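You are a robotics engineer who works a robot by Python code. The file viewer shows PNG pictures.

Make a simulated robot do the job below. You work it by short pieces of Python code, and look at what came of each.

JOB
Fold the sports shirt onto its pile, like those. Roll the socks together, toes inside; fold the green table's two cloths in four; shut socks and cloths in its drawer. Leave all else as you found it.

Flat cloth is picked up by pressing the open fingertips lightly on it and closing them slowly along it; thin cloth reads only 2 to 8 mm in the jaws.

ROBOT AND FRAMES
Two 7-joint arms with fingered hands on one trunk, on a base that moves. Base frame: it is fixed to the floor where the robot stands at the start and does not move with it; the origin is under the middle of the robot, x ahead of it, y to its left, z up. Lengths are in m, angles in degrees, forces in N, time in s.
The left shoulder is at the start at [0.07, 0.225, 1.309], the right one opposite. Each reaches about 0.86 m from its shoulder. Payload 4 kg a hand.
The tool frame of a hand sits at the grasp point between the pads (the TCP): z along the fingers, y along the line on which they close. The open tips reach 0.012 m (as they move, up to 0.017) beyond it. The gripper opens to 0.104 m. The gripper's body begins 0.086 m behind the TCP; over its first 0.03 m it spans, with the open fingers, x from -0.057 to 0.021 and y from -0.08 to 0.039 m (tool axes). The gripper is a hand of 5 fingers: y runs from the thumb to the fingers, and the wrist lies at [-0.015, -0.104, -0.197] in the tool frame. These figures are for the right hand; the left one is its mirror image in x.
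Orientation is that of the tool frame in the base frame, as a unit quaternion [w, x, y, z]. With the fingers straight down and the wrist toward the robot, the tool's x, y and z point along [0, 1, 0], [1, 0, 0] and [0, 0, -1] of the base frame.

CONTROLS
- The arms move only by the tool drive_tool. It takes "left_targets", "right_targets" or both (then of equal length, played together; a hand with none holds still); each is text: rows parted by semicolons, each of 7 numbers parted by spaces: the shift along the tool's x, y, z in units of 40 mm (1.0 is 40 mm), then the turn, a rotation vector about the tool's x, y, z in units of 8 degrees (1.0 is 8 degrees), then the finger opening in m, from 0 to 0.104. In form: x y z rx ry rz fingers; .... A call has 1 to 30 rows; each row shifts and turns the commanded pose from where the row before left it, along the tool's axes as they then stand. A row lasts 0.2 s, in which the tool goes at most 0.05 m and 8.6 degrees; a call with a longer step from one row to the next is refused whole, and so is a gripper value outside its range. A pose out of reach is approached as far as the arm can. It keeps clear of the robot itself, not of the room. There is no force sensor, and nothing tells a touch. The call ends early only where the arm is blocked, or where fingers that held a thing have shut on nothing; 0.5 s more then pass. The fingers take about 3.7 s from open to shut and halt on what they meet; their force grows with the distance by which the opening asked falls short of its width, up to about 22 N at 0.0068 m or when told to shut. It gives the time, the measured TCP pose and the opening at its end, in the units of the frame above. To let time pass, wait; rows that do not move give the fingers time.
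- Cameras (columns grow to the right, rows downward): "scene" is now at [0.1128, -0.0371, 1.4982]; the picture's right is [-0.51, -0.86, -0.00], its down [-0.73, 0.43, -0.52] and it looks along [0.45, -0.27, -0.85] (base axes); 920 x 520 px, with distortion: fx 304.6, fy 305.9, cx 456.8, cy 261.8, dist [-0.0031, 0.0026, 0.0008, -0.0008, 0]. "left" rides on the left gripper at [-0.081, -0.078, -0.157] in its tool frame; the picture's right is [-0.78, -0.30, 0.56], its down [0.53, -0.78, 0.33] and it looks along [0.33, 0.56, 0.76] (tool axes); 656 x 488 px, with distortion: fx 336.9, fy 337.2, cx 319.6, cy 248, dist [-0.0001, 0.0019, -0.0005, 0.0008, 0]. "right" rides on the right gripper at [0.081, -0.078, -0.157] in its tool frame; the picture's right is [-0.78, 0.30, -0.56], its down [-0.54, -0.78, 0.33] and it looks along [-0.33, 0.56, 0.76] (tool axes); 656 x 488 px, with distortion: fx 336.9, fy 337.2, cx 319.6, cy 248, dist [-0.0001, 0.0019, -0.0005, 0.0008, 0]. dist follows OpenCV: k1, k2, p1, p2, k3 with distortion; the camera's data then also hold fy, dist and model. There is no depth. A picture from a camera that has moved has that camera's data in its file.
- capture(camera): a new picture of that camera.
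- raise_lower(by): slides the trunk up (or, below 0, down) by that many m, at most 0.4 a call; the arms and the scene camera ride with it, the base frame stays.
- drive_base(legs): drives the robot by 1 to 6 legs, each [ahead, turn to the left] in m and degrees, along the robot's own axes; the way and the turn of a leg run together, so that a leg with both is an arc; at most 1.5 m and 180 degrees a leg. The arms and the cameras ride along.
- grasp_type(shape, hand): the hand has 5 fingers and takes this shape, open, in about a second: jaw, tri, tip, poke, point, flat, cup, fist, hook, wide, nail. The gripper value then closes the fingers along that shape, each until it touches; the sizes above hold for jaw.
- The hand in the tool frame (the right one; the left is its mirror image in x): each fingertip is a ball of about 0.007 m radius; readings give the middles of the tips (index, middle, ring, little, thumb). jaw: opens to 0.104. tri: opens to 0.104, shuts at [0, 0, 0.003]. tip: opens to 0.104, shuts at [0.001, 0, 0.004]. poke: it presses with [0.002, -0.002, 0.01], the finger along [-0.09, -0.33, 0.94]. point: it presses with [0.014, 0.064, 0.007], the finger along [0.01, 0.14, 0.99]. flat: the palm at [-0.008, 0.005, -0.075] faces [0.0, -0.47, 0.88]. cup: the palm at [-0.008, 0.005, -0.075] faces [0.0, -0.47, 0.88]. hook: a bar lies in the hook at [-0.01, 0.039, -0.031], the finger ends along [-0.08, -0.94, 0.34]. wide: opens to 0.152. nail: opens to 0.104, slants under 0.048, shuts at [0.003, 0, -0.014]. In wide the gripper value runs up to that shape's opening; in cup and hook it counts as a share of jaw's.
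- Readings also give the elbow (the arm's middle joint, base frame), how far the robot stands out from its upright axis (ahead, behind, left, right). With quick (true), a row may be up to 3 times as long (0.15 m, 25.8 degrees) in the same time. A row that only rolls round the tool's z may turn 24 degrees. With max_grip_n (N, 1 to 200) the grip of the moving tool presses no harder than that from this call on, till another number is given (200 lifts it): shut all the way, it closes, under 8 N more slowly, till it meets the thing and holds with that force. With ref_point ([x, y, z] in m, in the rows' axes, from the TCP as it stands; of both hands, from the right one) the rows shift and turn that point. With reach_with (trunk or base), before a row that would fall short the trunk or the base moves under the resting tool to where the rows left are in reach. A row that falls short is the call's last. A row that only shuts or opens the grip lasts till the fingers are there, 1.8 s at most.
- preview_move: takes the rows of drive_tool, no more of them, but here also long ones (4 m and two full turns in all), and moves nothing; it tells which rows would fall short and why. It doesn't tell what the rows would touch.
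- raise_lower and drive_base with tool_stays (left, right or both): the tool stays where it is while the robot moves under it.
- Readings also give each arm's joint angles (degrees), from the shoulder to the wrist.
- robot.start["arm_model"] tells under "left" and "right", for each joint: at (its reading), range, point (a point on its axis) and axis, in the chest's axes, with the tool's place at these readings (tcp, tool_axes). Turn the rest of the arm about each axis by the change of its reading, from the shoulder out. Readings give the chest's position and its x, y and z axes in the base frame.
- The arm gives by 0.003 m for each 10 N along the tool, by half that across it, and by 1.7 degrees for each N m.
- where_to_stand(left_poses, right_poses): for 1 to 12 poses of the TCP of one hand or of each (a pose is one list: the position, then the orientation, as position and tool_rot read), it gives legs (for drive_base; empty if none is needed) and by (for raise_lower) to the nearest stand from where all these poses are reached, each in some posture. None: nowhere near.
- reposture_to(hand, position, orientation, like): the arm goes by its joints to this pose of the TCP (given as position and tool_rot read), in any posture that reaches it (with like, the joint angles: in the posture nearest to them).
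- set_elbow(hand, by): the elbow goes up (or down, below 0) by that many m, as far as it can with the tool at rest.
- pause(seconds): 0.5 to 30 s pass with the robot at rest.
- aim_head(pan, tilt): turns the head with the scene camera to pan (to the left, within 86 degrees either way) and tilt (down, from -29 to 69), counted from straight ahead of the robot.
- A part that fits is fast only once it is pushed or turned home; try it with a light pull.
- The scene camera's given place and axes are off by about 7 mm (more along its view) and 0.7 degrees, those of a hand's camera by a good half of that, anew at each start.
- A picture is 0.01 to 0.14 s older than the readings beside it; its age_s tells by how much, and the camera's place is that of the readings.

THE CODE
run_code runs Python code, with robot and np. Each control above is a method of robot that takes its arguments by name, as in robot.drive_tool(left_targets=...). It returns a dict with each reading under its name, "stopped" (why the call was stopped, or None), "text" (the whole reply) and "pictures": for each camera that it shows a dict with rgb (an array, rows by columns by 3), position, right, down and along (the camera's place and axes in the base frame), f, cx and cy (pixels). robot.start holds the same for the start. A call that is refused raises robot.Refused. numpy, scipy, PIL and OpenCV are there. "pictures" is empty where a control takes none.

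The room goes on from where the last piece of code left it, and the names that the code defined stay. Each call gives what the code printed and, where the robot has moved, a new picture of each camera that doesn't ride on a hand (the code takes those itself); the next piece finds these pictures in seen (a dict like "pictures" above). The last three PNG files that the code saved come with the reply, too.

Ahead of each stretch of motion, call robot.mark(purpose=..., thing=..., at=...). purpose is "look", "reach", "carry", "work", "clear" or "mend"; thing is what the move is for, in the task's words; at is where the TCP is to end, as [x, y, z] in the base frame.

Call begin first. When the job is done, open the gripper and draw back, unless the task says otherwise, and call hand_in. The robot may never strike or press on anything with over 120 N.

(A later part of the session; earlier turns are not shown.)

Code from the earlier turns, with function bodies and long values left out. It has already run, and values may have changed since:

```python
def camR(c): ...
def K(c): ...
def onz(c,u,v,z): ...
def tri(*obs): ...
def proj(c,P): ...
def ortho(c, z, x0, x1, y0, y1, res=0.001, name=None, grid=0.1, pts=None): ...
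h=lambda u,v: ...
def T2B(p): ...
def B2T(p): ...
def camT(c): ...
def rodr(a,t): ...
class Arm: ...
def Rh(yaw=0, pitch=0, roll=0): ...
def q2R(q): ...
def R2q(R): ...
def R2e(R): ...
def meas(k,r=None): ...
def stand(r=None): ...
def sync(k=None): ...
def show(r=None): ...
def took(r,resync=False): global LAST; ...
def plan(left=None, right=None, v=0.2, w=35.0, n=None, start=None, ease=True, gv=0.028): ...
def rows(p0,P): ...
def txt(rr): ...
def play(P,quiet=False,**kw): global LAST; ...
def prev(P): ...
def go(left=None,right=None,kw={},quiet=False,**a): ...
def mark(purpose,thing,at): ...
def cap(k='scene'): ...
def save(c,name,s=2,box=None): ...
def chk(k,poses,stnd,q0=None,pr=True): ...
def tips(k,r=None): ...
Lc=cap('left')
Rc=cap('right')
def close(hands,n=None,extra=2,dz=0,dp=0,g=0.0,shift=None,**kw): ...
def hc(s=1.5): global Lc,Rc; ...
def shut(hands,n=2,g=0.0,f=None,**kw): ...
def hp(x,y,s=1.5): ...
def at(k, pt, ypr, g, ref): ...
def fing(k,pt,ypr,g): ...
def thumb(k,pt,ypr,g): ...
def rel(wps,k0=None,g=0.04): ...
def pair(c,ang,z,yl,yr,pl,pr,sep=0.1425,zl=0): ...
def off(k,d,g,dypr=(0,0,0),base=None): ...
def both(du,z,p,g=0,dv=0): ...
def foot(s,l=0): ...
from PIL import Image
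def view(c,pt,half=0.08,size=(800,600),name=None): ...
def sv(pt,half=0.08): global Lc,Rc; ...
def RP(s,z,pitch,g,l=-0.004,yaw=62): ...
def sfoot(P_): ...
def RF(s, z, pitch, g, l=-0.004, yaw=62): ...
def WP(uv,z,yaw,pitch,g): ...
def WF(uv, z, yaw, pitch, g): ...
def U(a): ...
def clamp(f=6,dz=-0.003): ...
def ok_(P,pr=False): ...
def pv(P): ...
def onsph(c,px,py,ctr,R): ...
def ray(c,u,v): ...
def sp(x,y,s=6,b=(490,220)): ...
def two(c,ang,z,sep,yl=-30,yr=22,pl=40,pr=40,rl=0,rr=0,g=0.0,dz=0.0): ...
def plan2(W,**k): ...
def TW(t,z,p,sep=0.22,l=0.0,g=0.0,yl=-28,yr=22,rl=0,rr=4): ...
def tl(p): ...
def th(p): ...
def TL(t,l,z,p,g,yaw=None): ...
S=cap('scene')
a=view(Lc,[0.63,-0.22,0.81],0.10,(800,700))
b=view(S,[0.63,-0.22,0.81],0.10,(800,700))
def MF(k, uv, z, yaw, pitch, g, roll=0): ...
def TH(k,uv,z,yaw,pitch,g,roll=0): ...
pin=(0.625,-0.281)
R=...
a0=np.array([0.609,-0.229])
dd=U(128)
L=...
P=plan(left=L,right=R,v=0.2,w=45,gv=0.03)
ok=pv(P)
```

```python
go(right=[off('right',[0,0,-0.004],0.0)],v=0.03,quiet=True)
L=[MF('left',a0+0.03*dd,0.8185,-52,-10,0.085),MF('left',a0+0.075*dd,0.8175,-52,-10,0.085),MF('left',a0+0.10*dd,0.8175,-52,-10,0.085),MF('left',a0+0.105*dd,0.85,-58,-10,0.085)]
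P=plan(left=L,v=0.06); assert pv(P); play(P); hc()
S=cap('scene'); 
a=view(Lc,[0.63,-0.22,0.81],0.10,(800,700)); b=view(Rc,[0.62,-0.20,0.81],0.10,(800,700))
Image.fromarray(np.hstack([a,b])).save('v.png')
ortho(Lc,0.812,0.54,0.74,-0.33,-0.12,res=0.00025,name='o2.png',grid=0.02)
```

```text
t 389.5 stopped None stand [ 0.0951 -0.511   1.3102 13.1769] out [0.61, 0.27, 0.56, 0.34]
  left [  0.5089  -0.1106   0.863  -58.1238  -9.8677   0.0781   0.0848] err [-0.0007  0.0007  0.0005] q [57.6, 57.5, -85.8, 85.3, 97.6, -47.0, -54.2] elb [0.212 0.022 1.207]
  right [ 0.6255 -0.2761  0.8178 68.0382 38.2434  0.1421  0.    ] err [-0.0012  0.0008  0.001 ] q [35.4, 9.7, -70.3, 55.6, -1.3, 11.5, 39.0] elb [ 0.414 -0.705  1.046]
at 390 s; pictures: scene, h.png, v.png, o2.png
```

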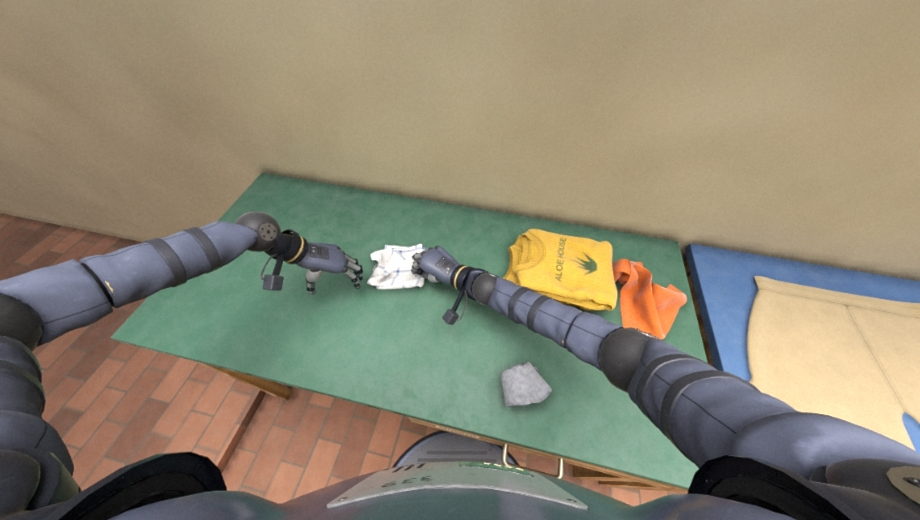

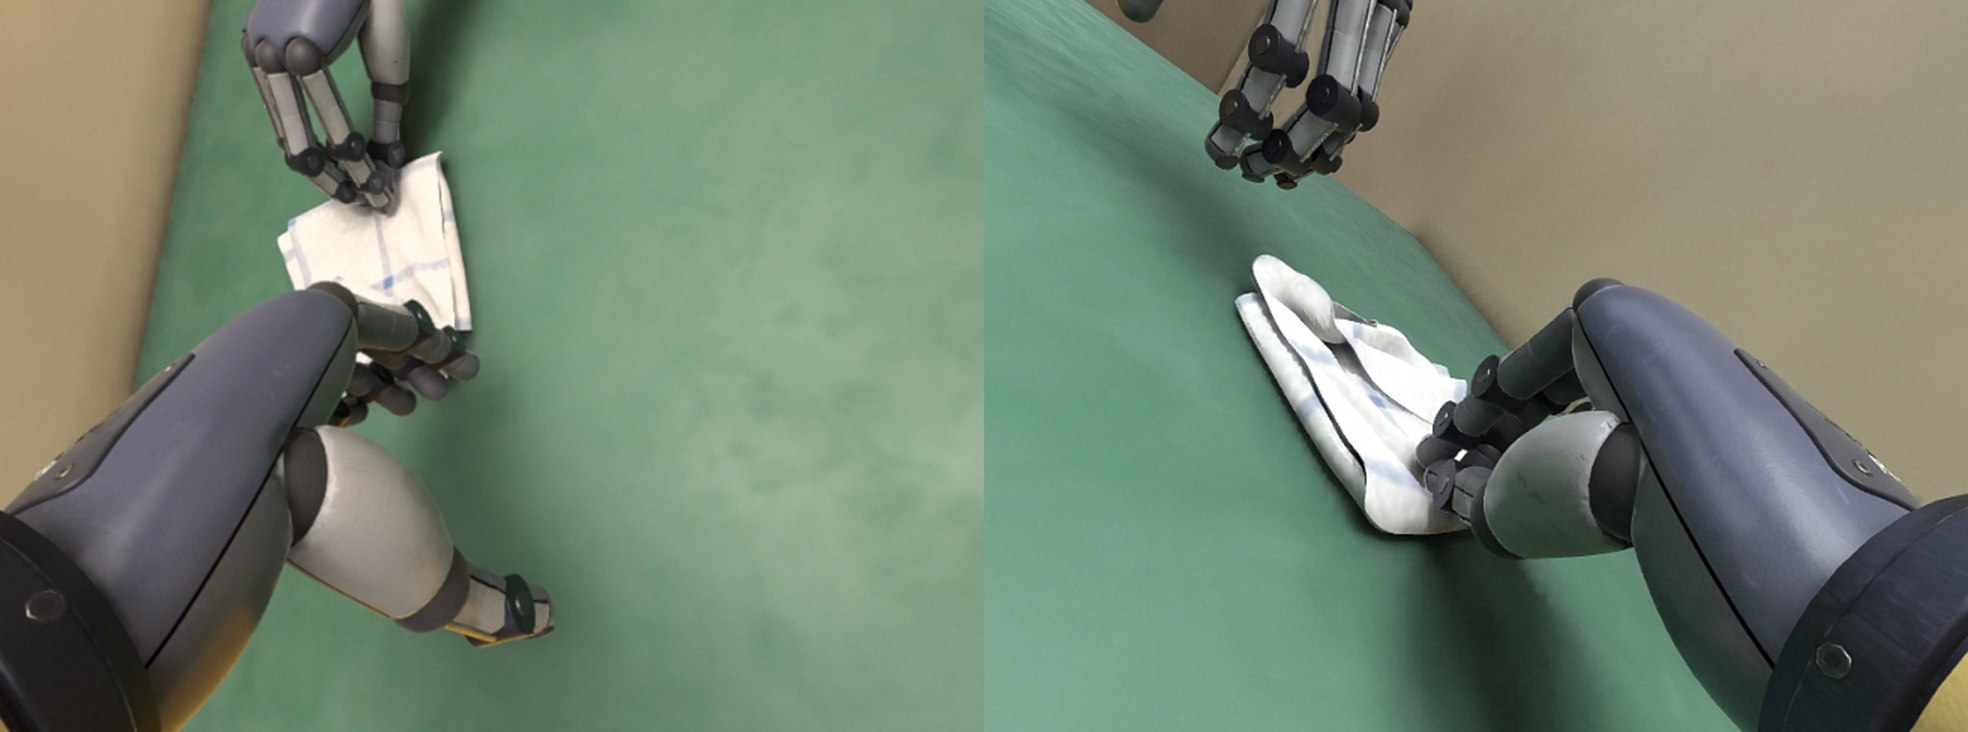

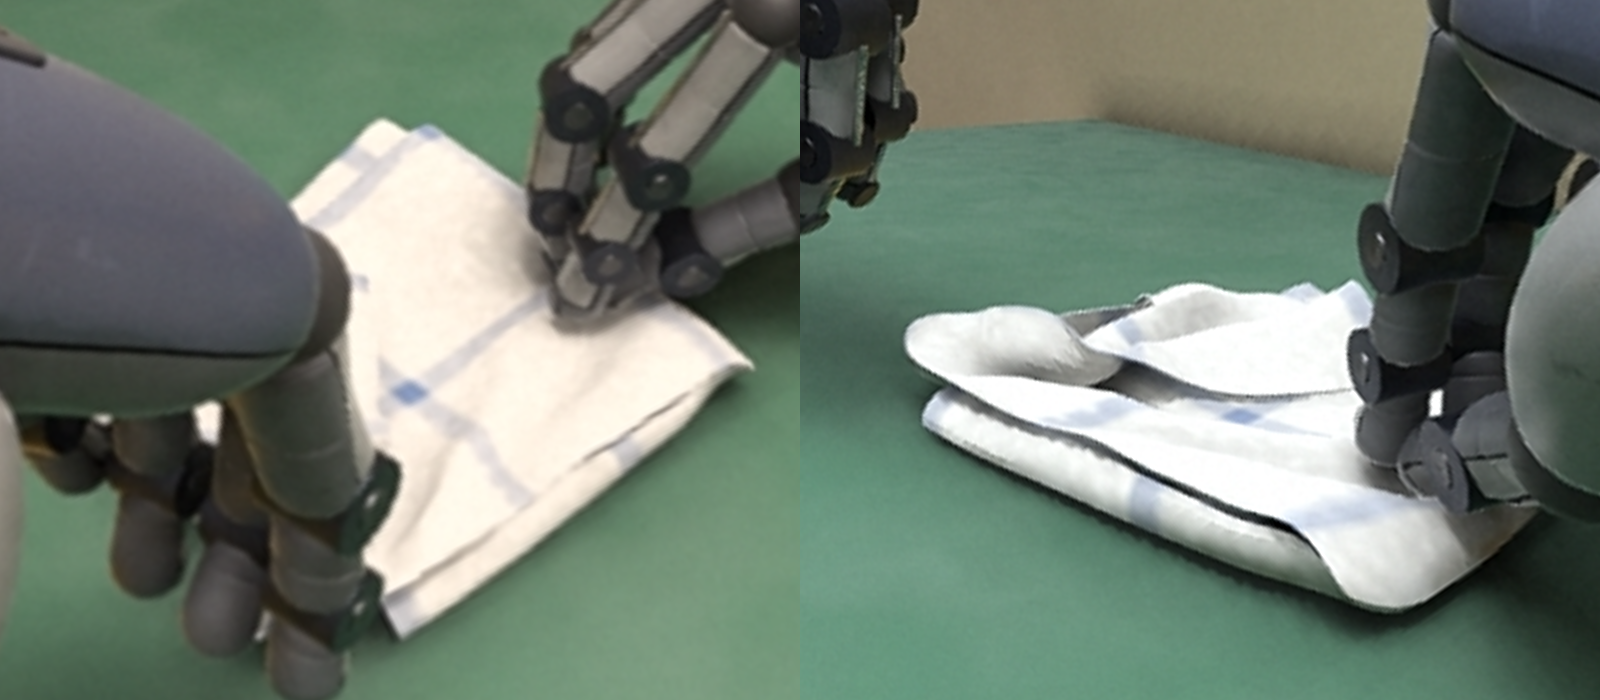

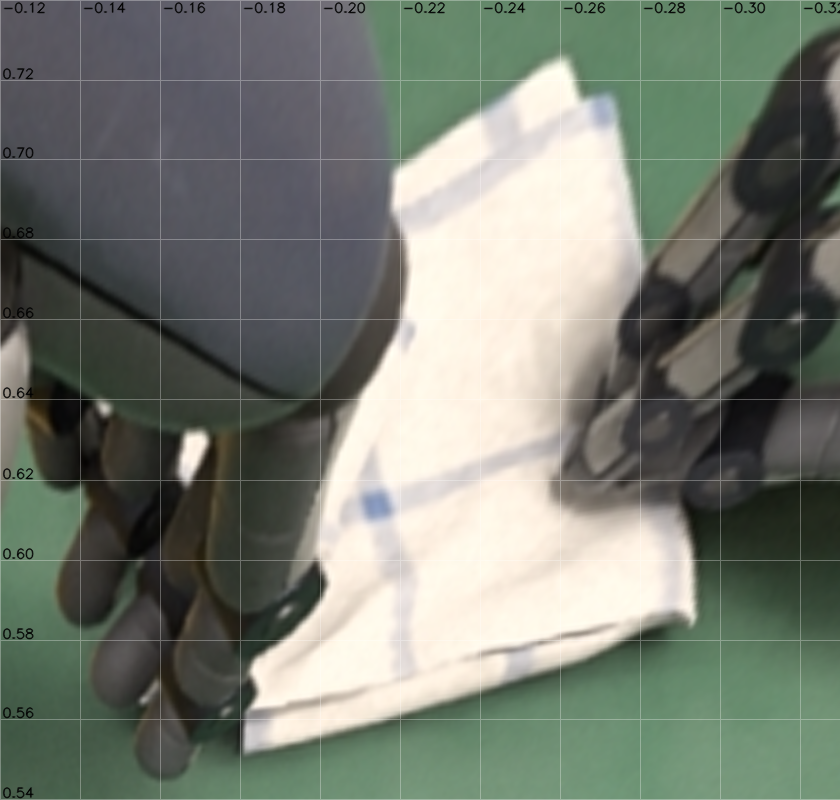

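```python
L=[MF('left',(0.61,-0.16),0.875,-66,-8,0.085),MF('left',(0.655,-0.20),0.868,-76,-8,0.085)]
P=plan(left=L,v=0.15); assert pv(P); play(P); hc()
S=cap('scene'); 
a=view(Lc,[0.63,-0.20,0.81],0.09,(800,700)); b=view(Rc,[0.63,-0.19,0.81],0.08,(800,700))
Image.fromarray(np.hstack([a,b])).save('v.png')
ortho(Lc,0.812,0.54,0.74,-0.33,-0.12,res=0.00025,name='o2.png',grid=0.02)
```

```text
t 391.3 stopped None stand [ 0.0952 -0.511   1.3101 13.1819] out [0.67, 0.27, 0.45, 0.34]
  left [  0.6329  -0.156    0.8794 -76.1177  -7.983   -0.1523   0.0848] err [ 0.0002 -0.0004  0.0005] q [64.6, 31.3, -81.6, 50.4, 106.4, -64.9, -80.8] elb [ 0.335 -0.064  1.187]
  right [ 0.6256 -0.2762  0.8177 67.9482 38.2473  0.0521  0.    ] err [-0.0011  0.0007  0.0009] q [35.4, 9.7, -70.3, 55.6, -1.3, 11.4, 39.0] elb [ 0.413 -0.706  1.046]
at 391 s; pictures: scene, h.png, v.png, o2.png
```

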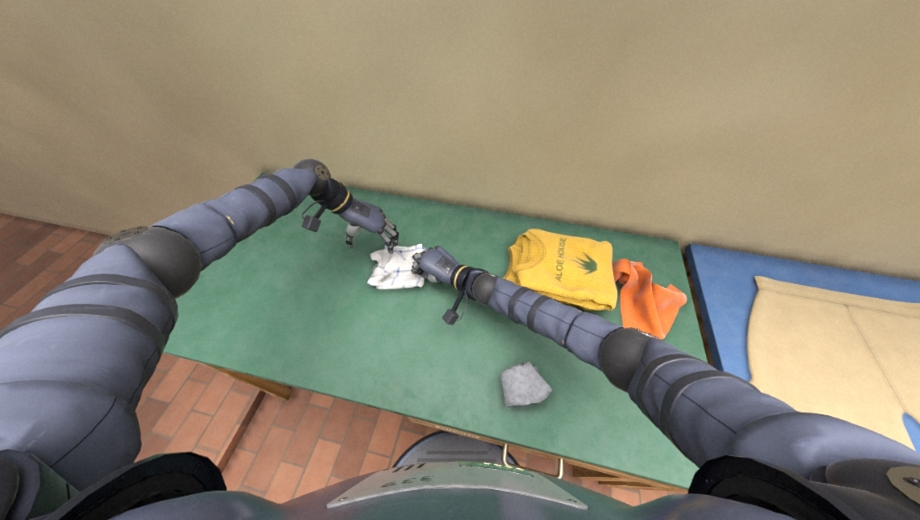

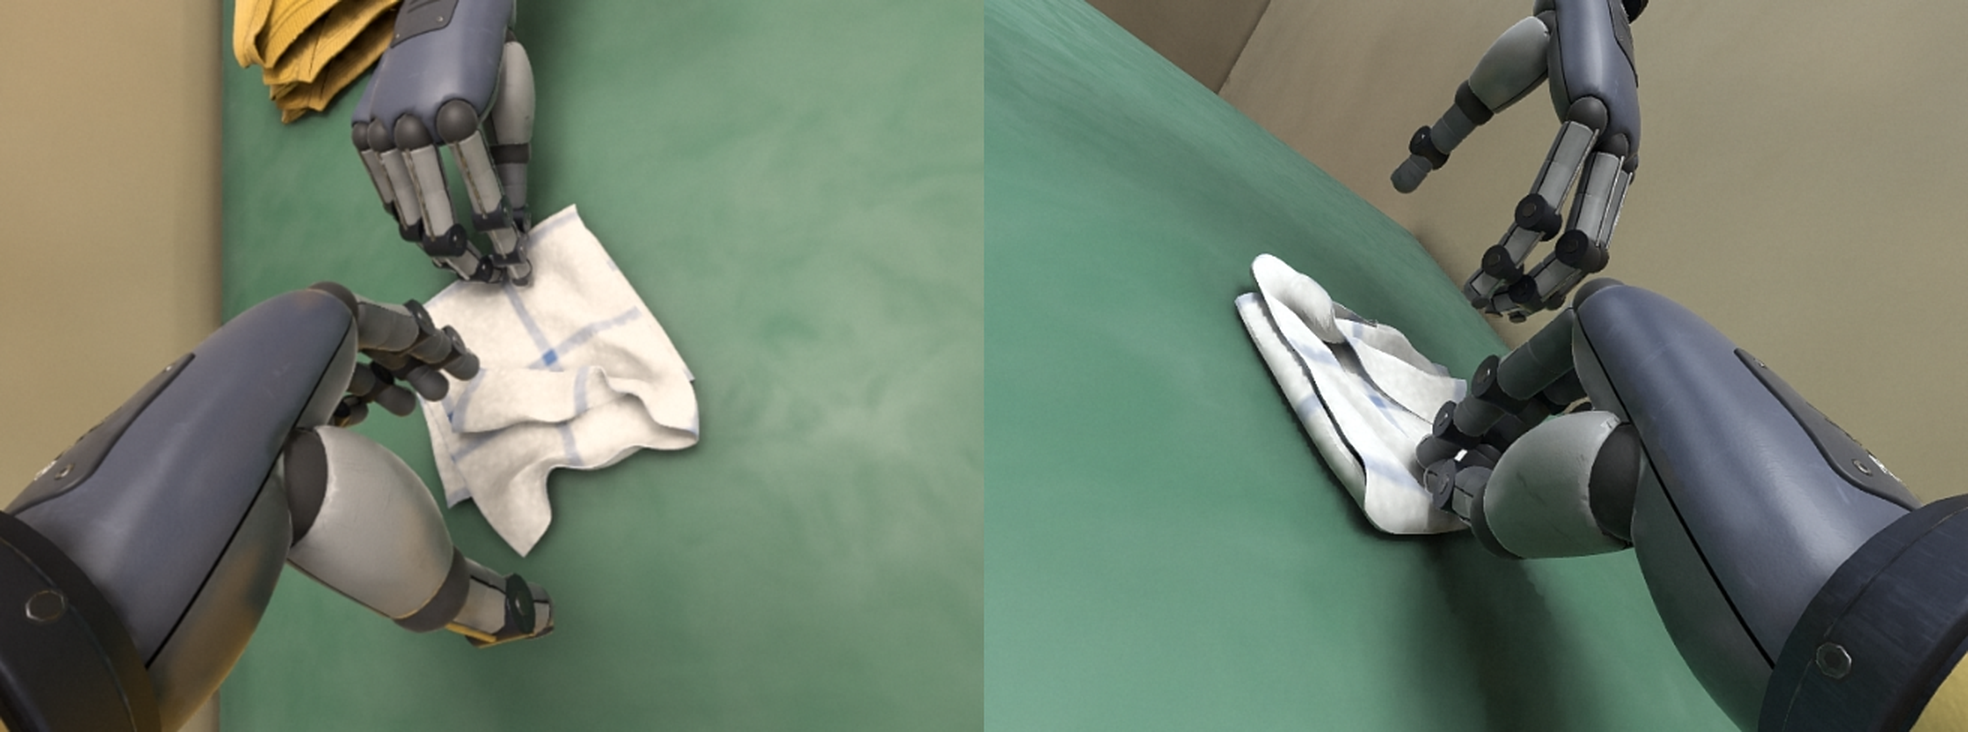

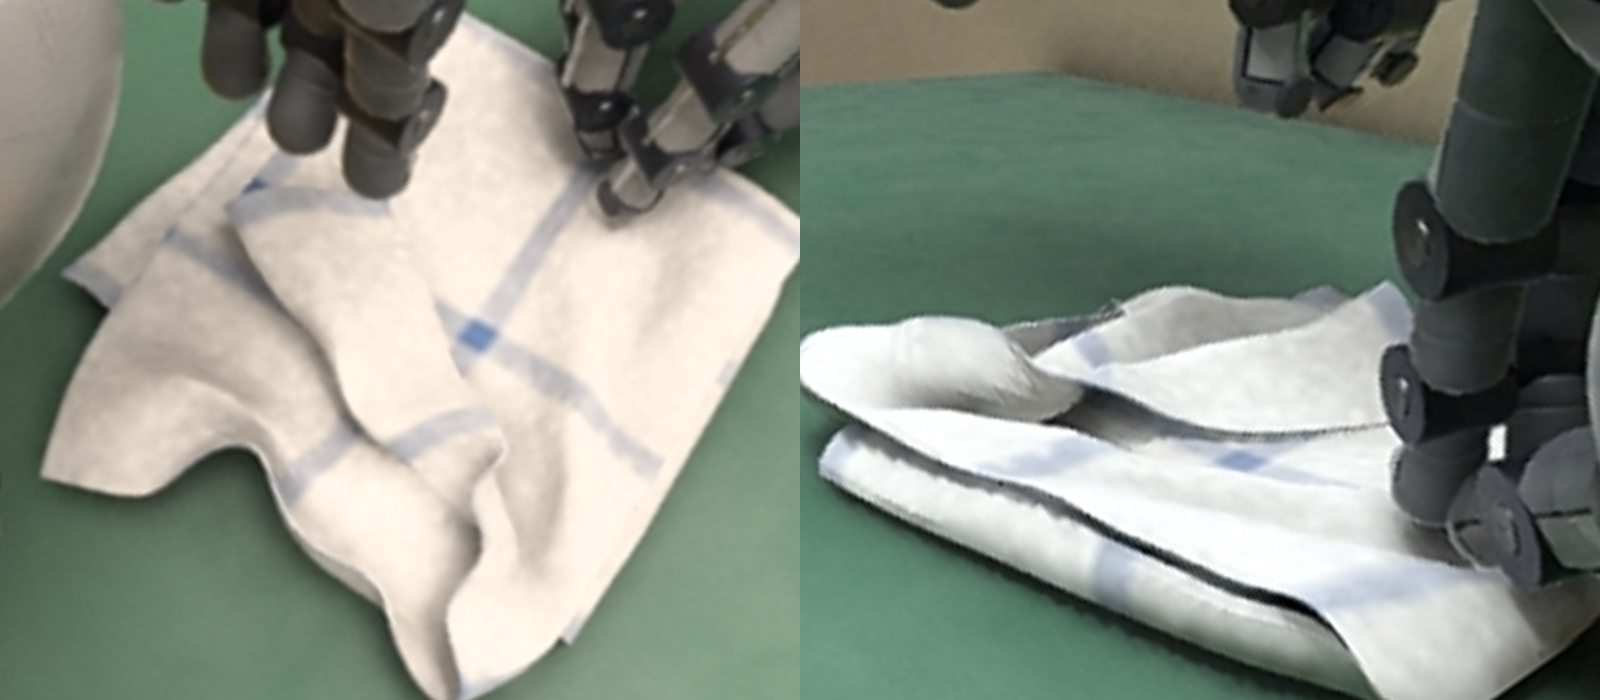

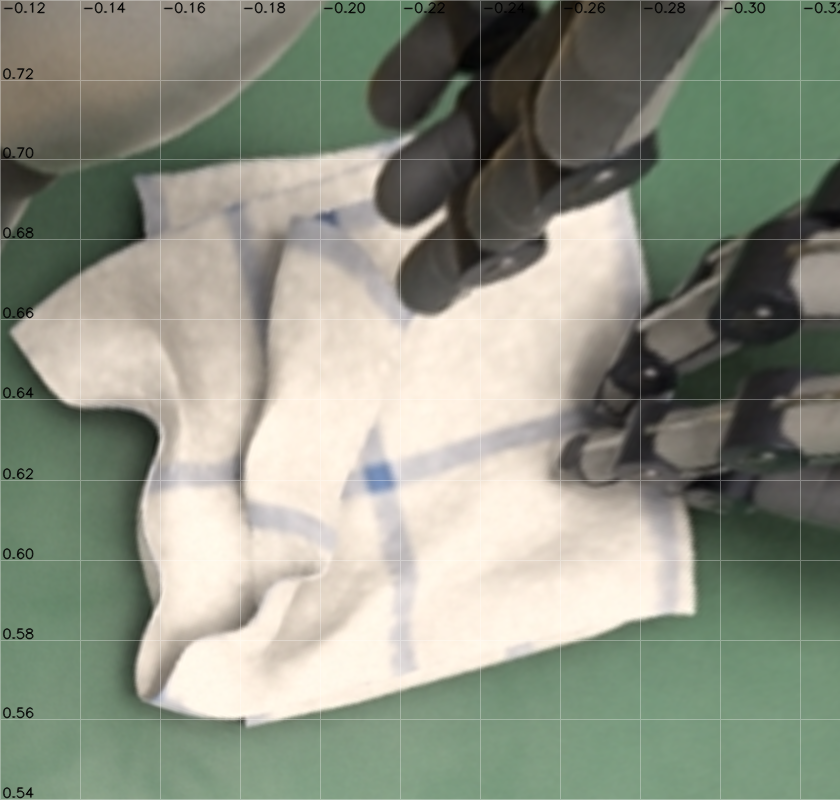

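```python
a0=np.array([0.660,-0.236]); dd=U(92)
L=[MF('left',a0,0.842,-82,-10,0.085),MF('left',a0,0.8165,-82,-10,0.085),MF('left',a0+0.04*dd,0.8165,-82,-10,0.085),MF('left',a0+0.10*dd,0.8170,-82,-10,0.085),MF('left',a0+0.115*dd,0.835,-80,-10,0.08),MF('left',a0+0.115*dd+[-0.01,0],0.87,-70,-4,0.06)]
P=plan(left=L,v=0.07); assert pv(P); play(P); hc()
S=cap('scene'); 
a=view(S,[0.63,-0.20,0.81],0.11,(800,700)); b=view(Rc,[0.63,-0.19,0.81],0.09,(800,700))
Image.fromarray(np.hstack([a,b])).save('v.png')
ortho(Lc,0.812,0.54,0.74,-0.33,-0.10,res=0.00025,name='o2.png',grid=0.02)
```

```text
['left hand would fall short: row 13 (row 13: the arm is stretched; short by 0.012 m and 0.0 degrees; another posture of the arm reaches the last pose; with reach_with the robot looks for a place from which the rows are in reach)']
Traceback (most recent call last):
  File "code139", line 3, in <module>
    P=plan(left=L,v=0.07); assert pv(P); play(P); hc()
                                  ~~^^^
AssertionError
at 391 s; pictures: scene
```

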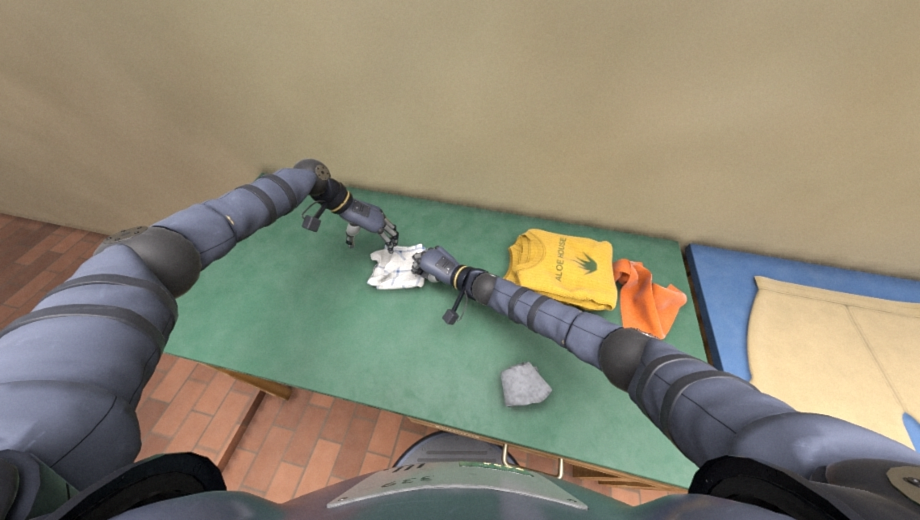

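```python
L=[MF('left',a0,0.842,-78,-10,0.085),MF('left',a0,0.8165,-78,-10,0.085),MF('left',a0+0.04*dd,0.8165,-74,-10,0.085),MF('left',a0+0.10*dd,0.8170,-66,-10,0.08),MF('left',a0+0.115*dd,0.835,-62,-10,0.075),MF('left',a0+0.115*dd+[-0.005,0],0.875,-58,-4,0.055)]
P=plan(left=L,v=0.07); assert pv(P); play(P); hc()
S=cap('scene'); 
a=view(S,[0.63,-0.20,0.81],0.11,(800,700)); b=view(Rc,[0.63,-0.19,0.81],0.09,(800,700))
Image.fromarray(np.hstack([a,b])).save('v.png')
ortho(Lc,0.812,0.54,0.74,-0.33,-0.10,res=0.00025,name='o2.png',grid=0.02)
```

```text
t 395.6 stopped None stand [ 0.095  -0.5108  1.3101 13.1769] out [0.68, 0.27, 0.49, 0.34]
  left [  0.6234  -0.0969   0.8818 -58.0104  -3.8542   0.0702   0.0559] err [-0.0002  0.001   0.0004] q [61.7, 40.3, -78.8, 54.0, 110.1, -56.9, -72.5] elb [ 0.295 -0.029  1.188]
  right [ 0.6254 -0.2761  0.8177 68.0382 38.2434  0.1421  0.    ] err [-0.0013  0.0008  0.0009] q [35.4, 9.7, -70.3, 55.6, -1.3, 11.5, 39.0] elb [ 0.414 -0.705  1.046]
at 396 s; pictures: scene, h.png, v.png, o2.png
```

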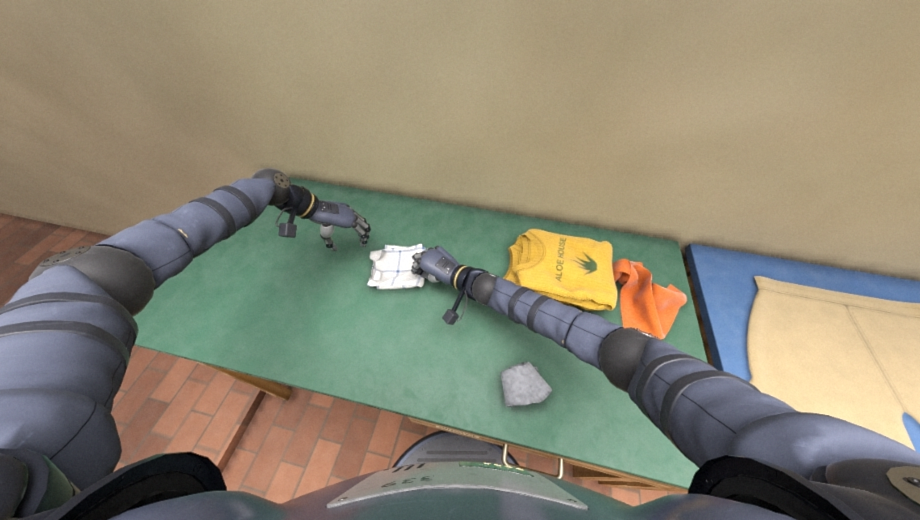

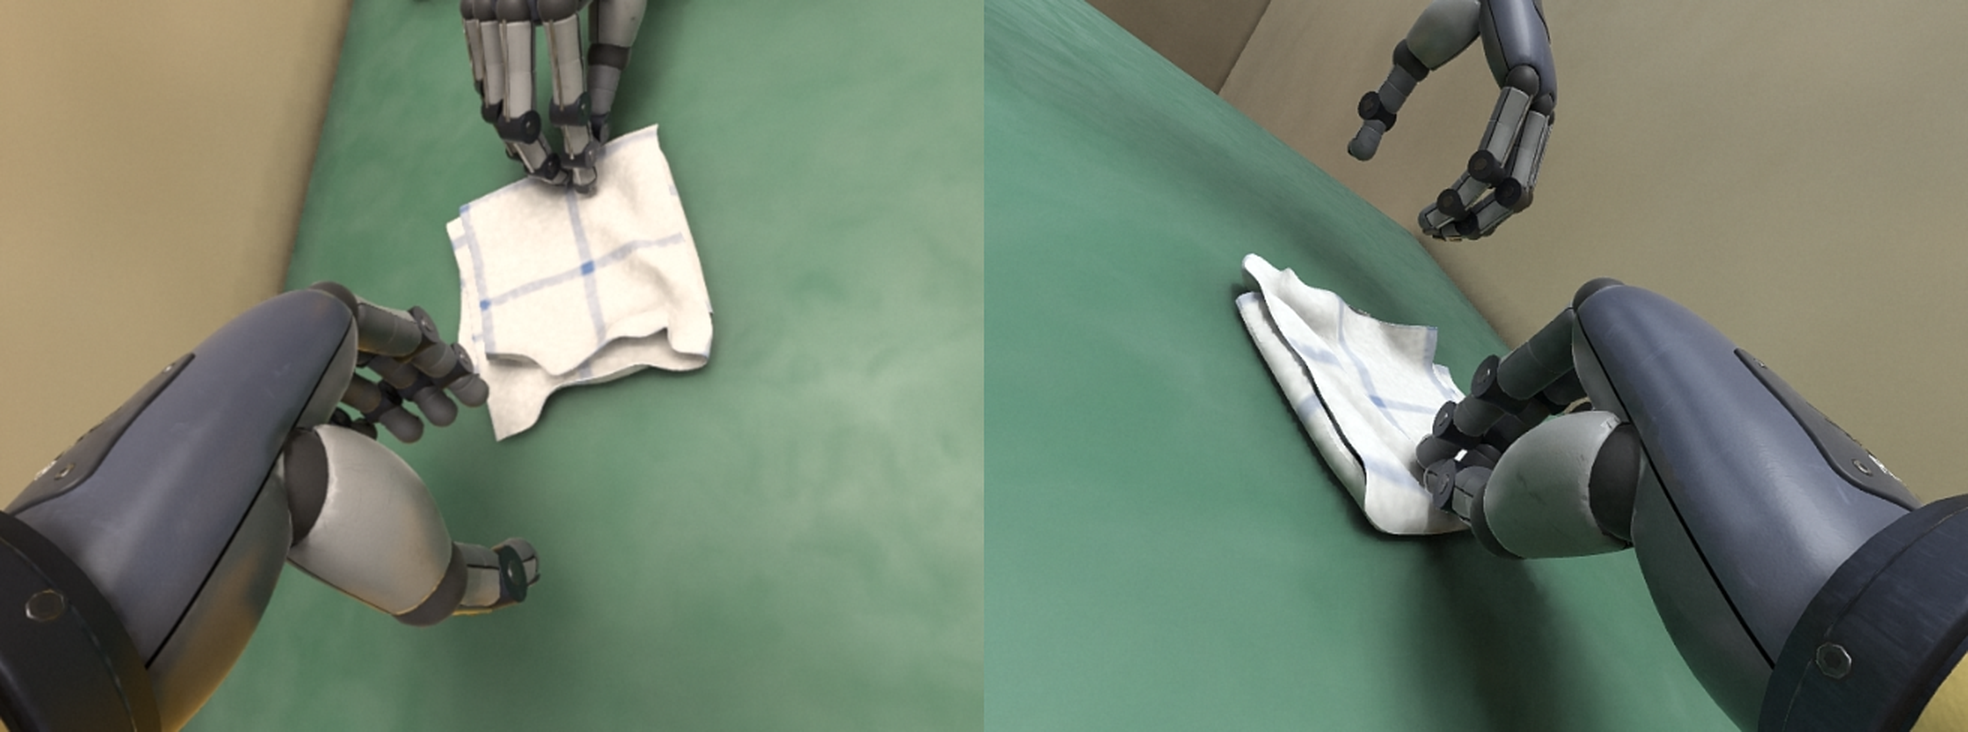

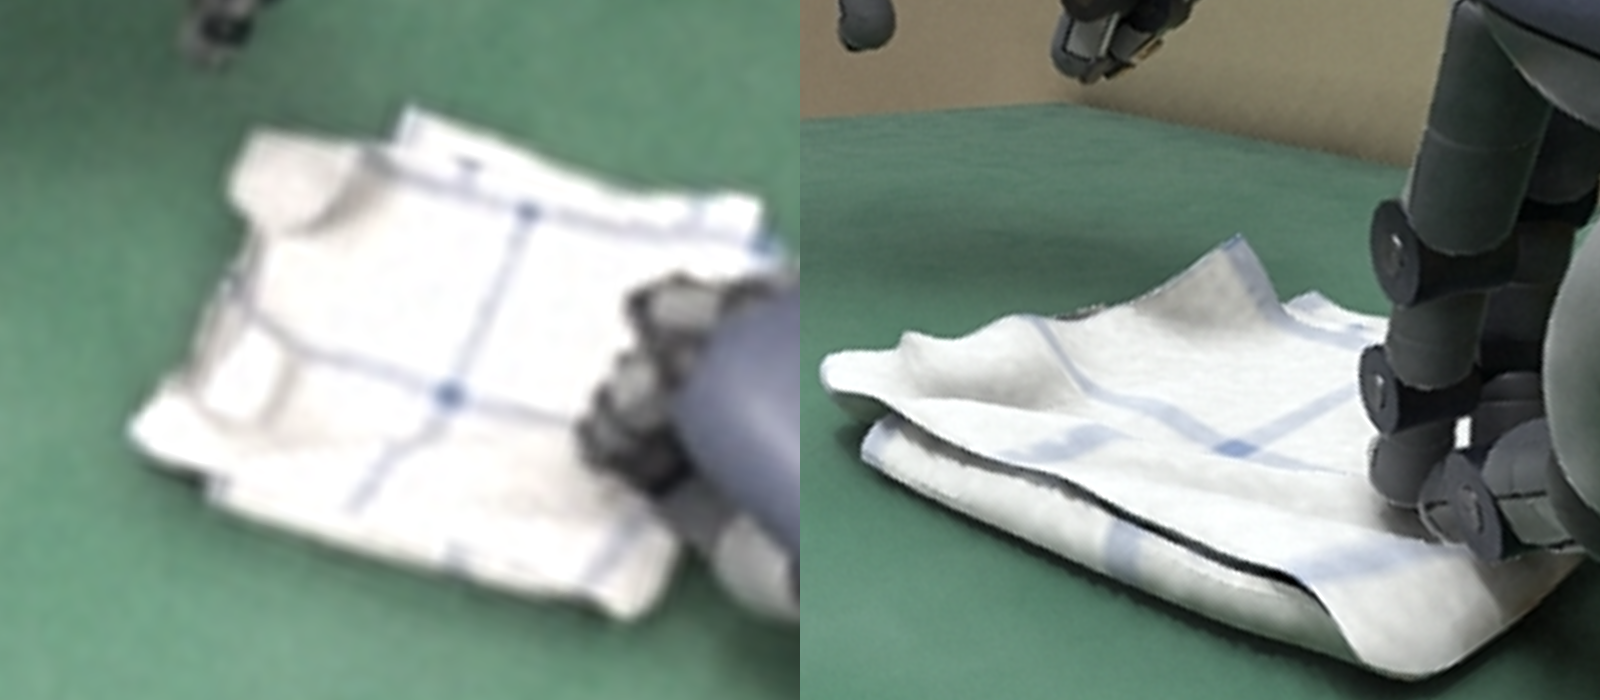

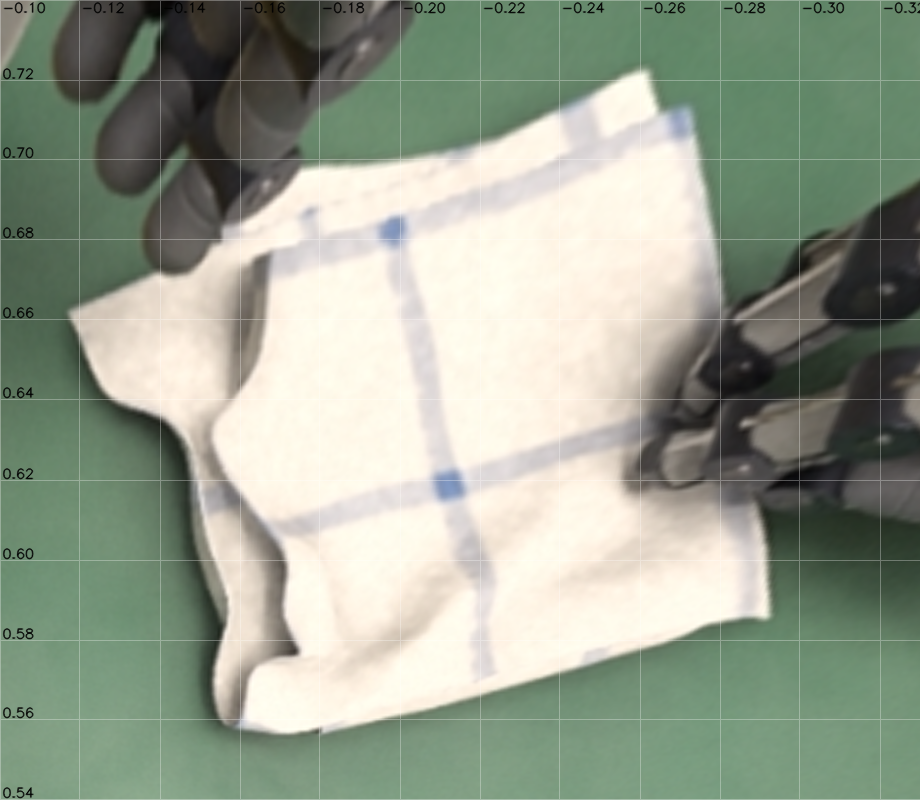

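```python
mark('carry','white cloth',[0.42,-0.44,0.818])
d_=0.018*U(-80)
go(right=[off('right',[d_[0],d_[1],0.0005],0.0)],v=0.03)
hc()
S=cap('scene'); 
a=view(S,[0.63,-0.20,0.81],0.11,(800,700)); b=view(Rc,[0.63,-0.19,0.81],0.09,(800,700))
Image.fromarray(np.hstack([a,b])).save('v.png')
ortho(Lc,0.812,0.54,0.74,-0.33,-0.10,res=0.00025,name='o2.png',grid=0.02)
```

```text
t 397.2 stopped None stand [ 0.0955 -0.5108  1.3101 13.1769] out [0.68, 0.27, 0.49, 0.36]
  left [  0.6237  -0.0978   0.8817 -58.0104  -3.8542   0.0702   0.0546] err [0.0001 0.0001 0.0003] q [61.7, 40.3, -78.8, 54.1, 110.1, -56.9, -72.3] elb [ 0.295 -0.029  1.188]
  right [ 0.6292 -0.2944  0.8162 67.7769 37.9851  0.2184  0.    ] err [-0.0006  0.0002 -0.0011] q [35.3, 12.5, -70.8, 57.5, -0.9, 12.0, 39.7] elb [ 0.415 -0.721  1.048]
at 397 s; pictures: scene, h.png, v.png, o2.png
```

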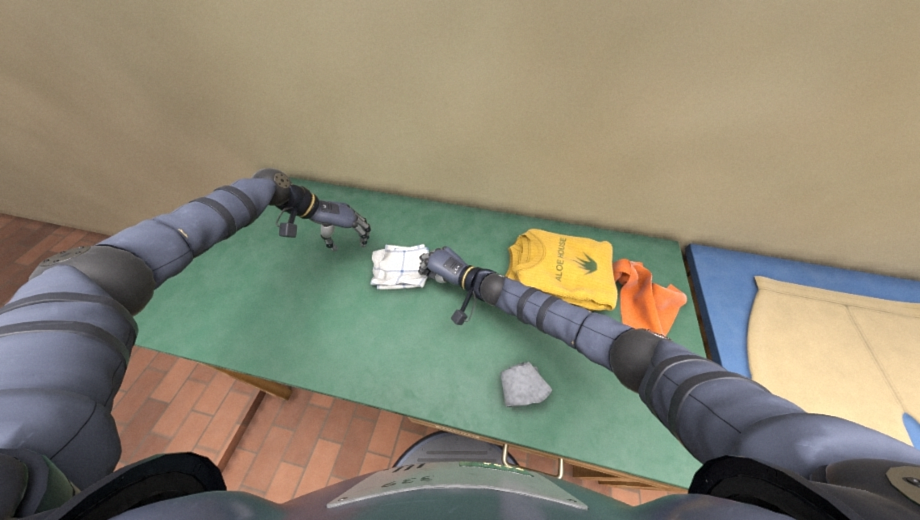

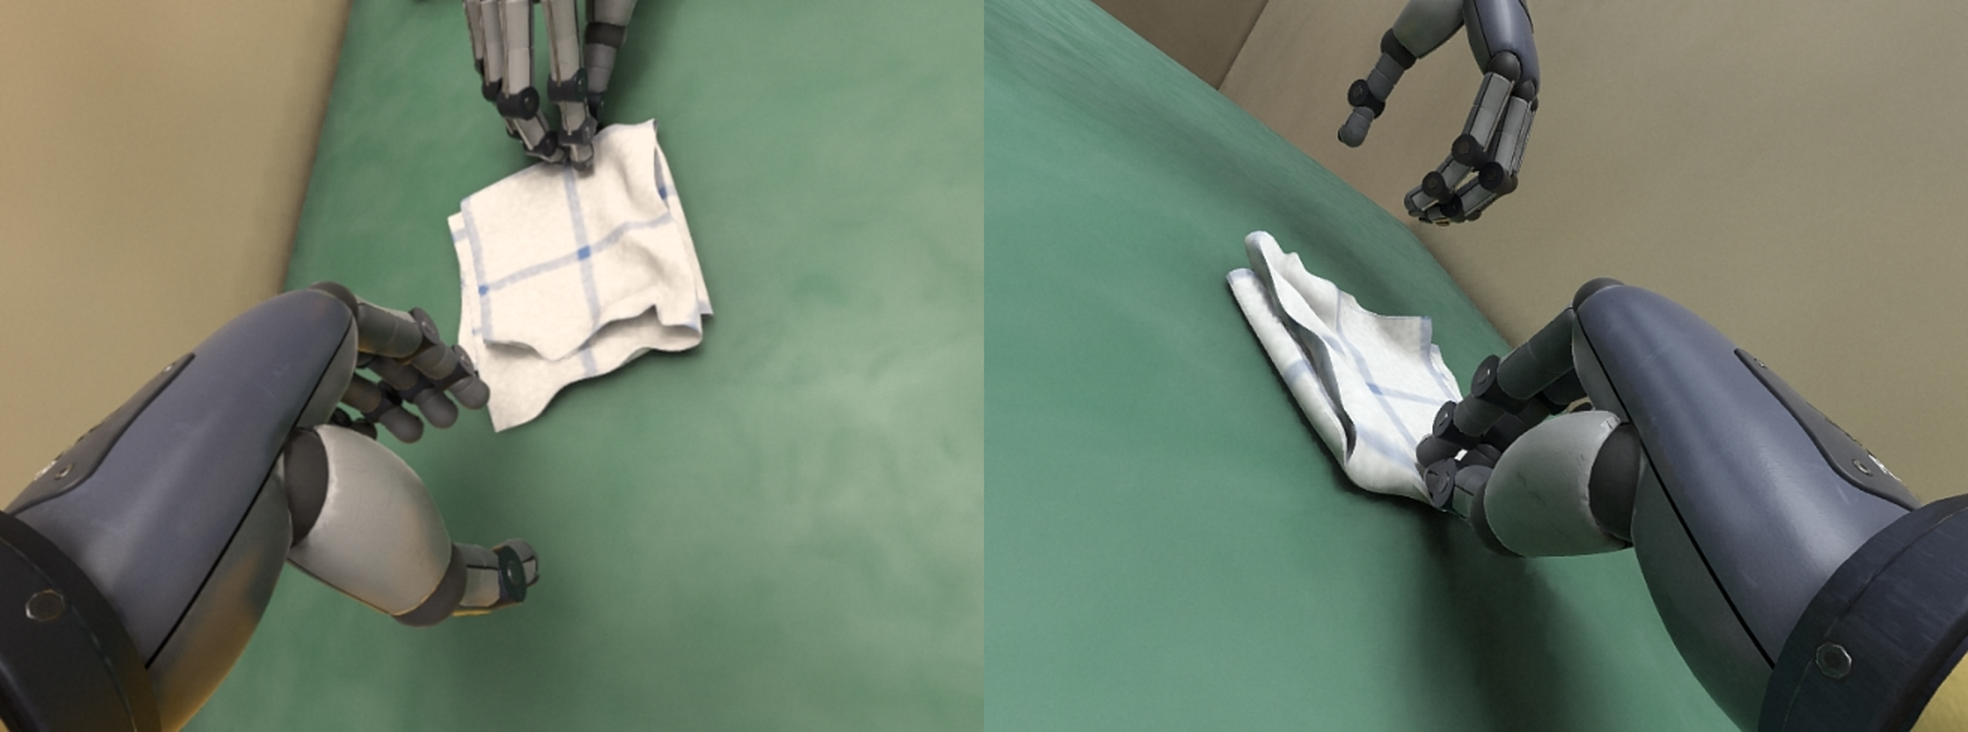

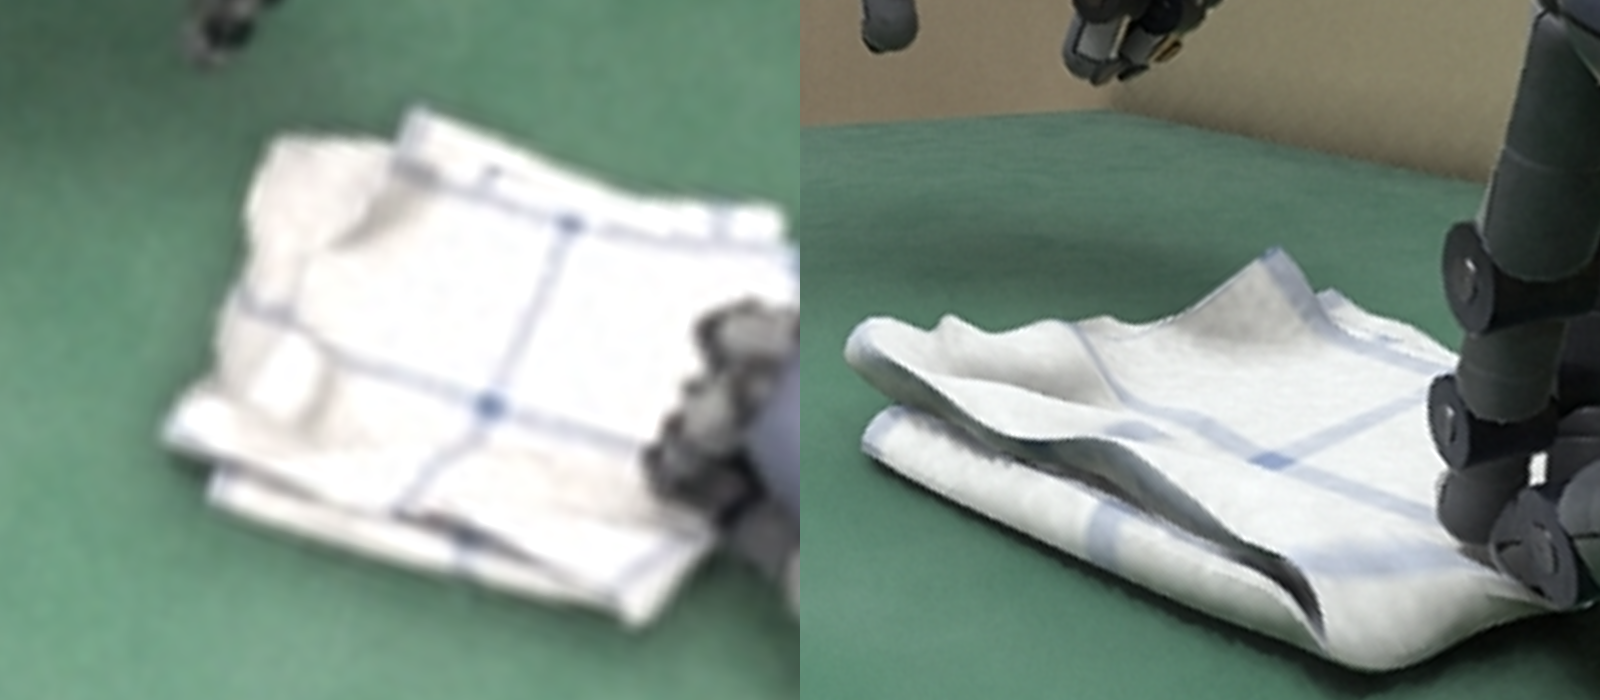

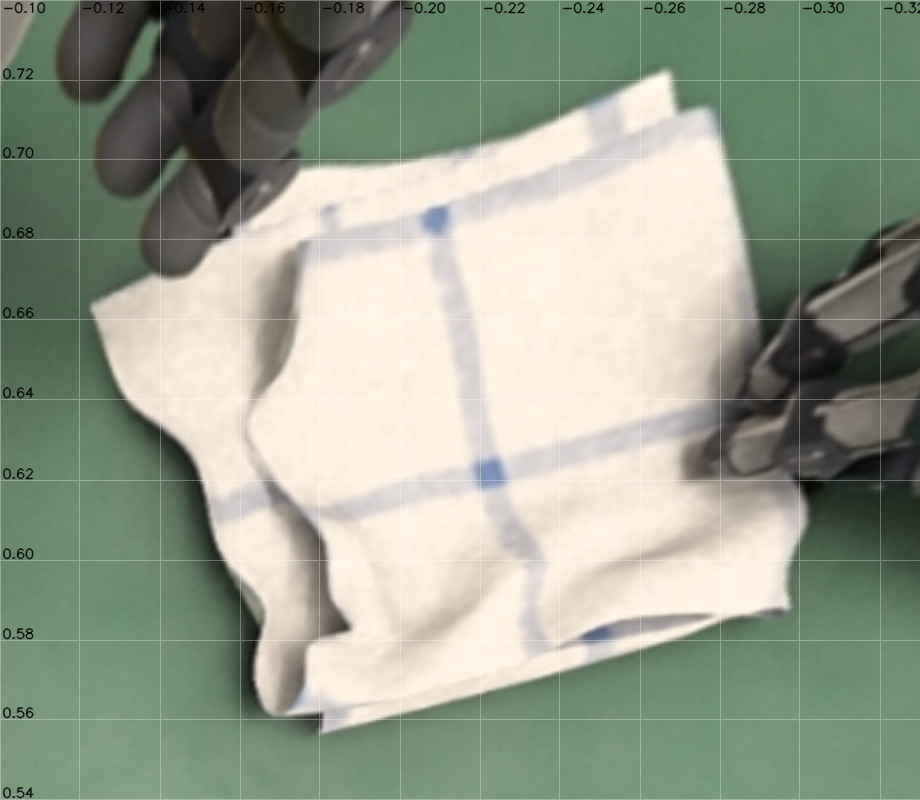

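```python
mark('reach','orange cloth',[0.585,-0.82,0.812])
R=[off('right',[0,-0.005,0.05],0.014,(0,-8,0)),[0.55,-0.50,0.94,25,12,0,0.026],[0.55,-0.72,0.92,-15,4,0,0.026],[0.565,-0.805,0.86,-35,0,0,0.026]]
L=[[0.61,-0.11,0.90,-52,0,0,0.05],[0.56,-0.18,0.95,-35,10,-10,0.04],[0.52,-0.27,0.98,-20,10,-30,0.036],[0.50,-0.32,0.99,-10,5,-45,0.036]]
P=plan(left=L,right=R,v=0.2,w=45); ok=pv(P); print(ok)
if ok:
    play(P); hc()
    ortho(Rc,0.803,0.53,0.68,-0.92,-0.75,res=0.00025,name='o2.png',grid=0.02,pts=[tuple(t[:2])+(0.803,) for t in tips('right')])
```

```text
True
t 402.3 stopped None stand [ 0.0955 -0.5111  1.3107 13.1769] out [0.51, 0.27, 0.58, 0.6]
  left [  0.4996  -0.3199   0.9902 -10.0133   4.9636 -45.3072   0.0363] err [-0.0004  0.0001  0.0002] q [56.1, 62.4, -87.9, 114.0, 95.1, -14.3, 19.9] elb [0.186 0.032 1.216]
  right [  0.5647  -0.8052   0.8591 -34.8177   0.0271  -0.1598   0.0246] err [-0.0003 -0.0002 -0.0009] q [21.2, 70.9, -64.4, 118.3, 13.3, -75.8, 112.2] elb [ 0.336 -1.     1.197]
at 402 s; pictures: scene, h.png, o2.png
```

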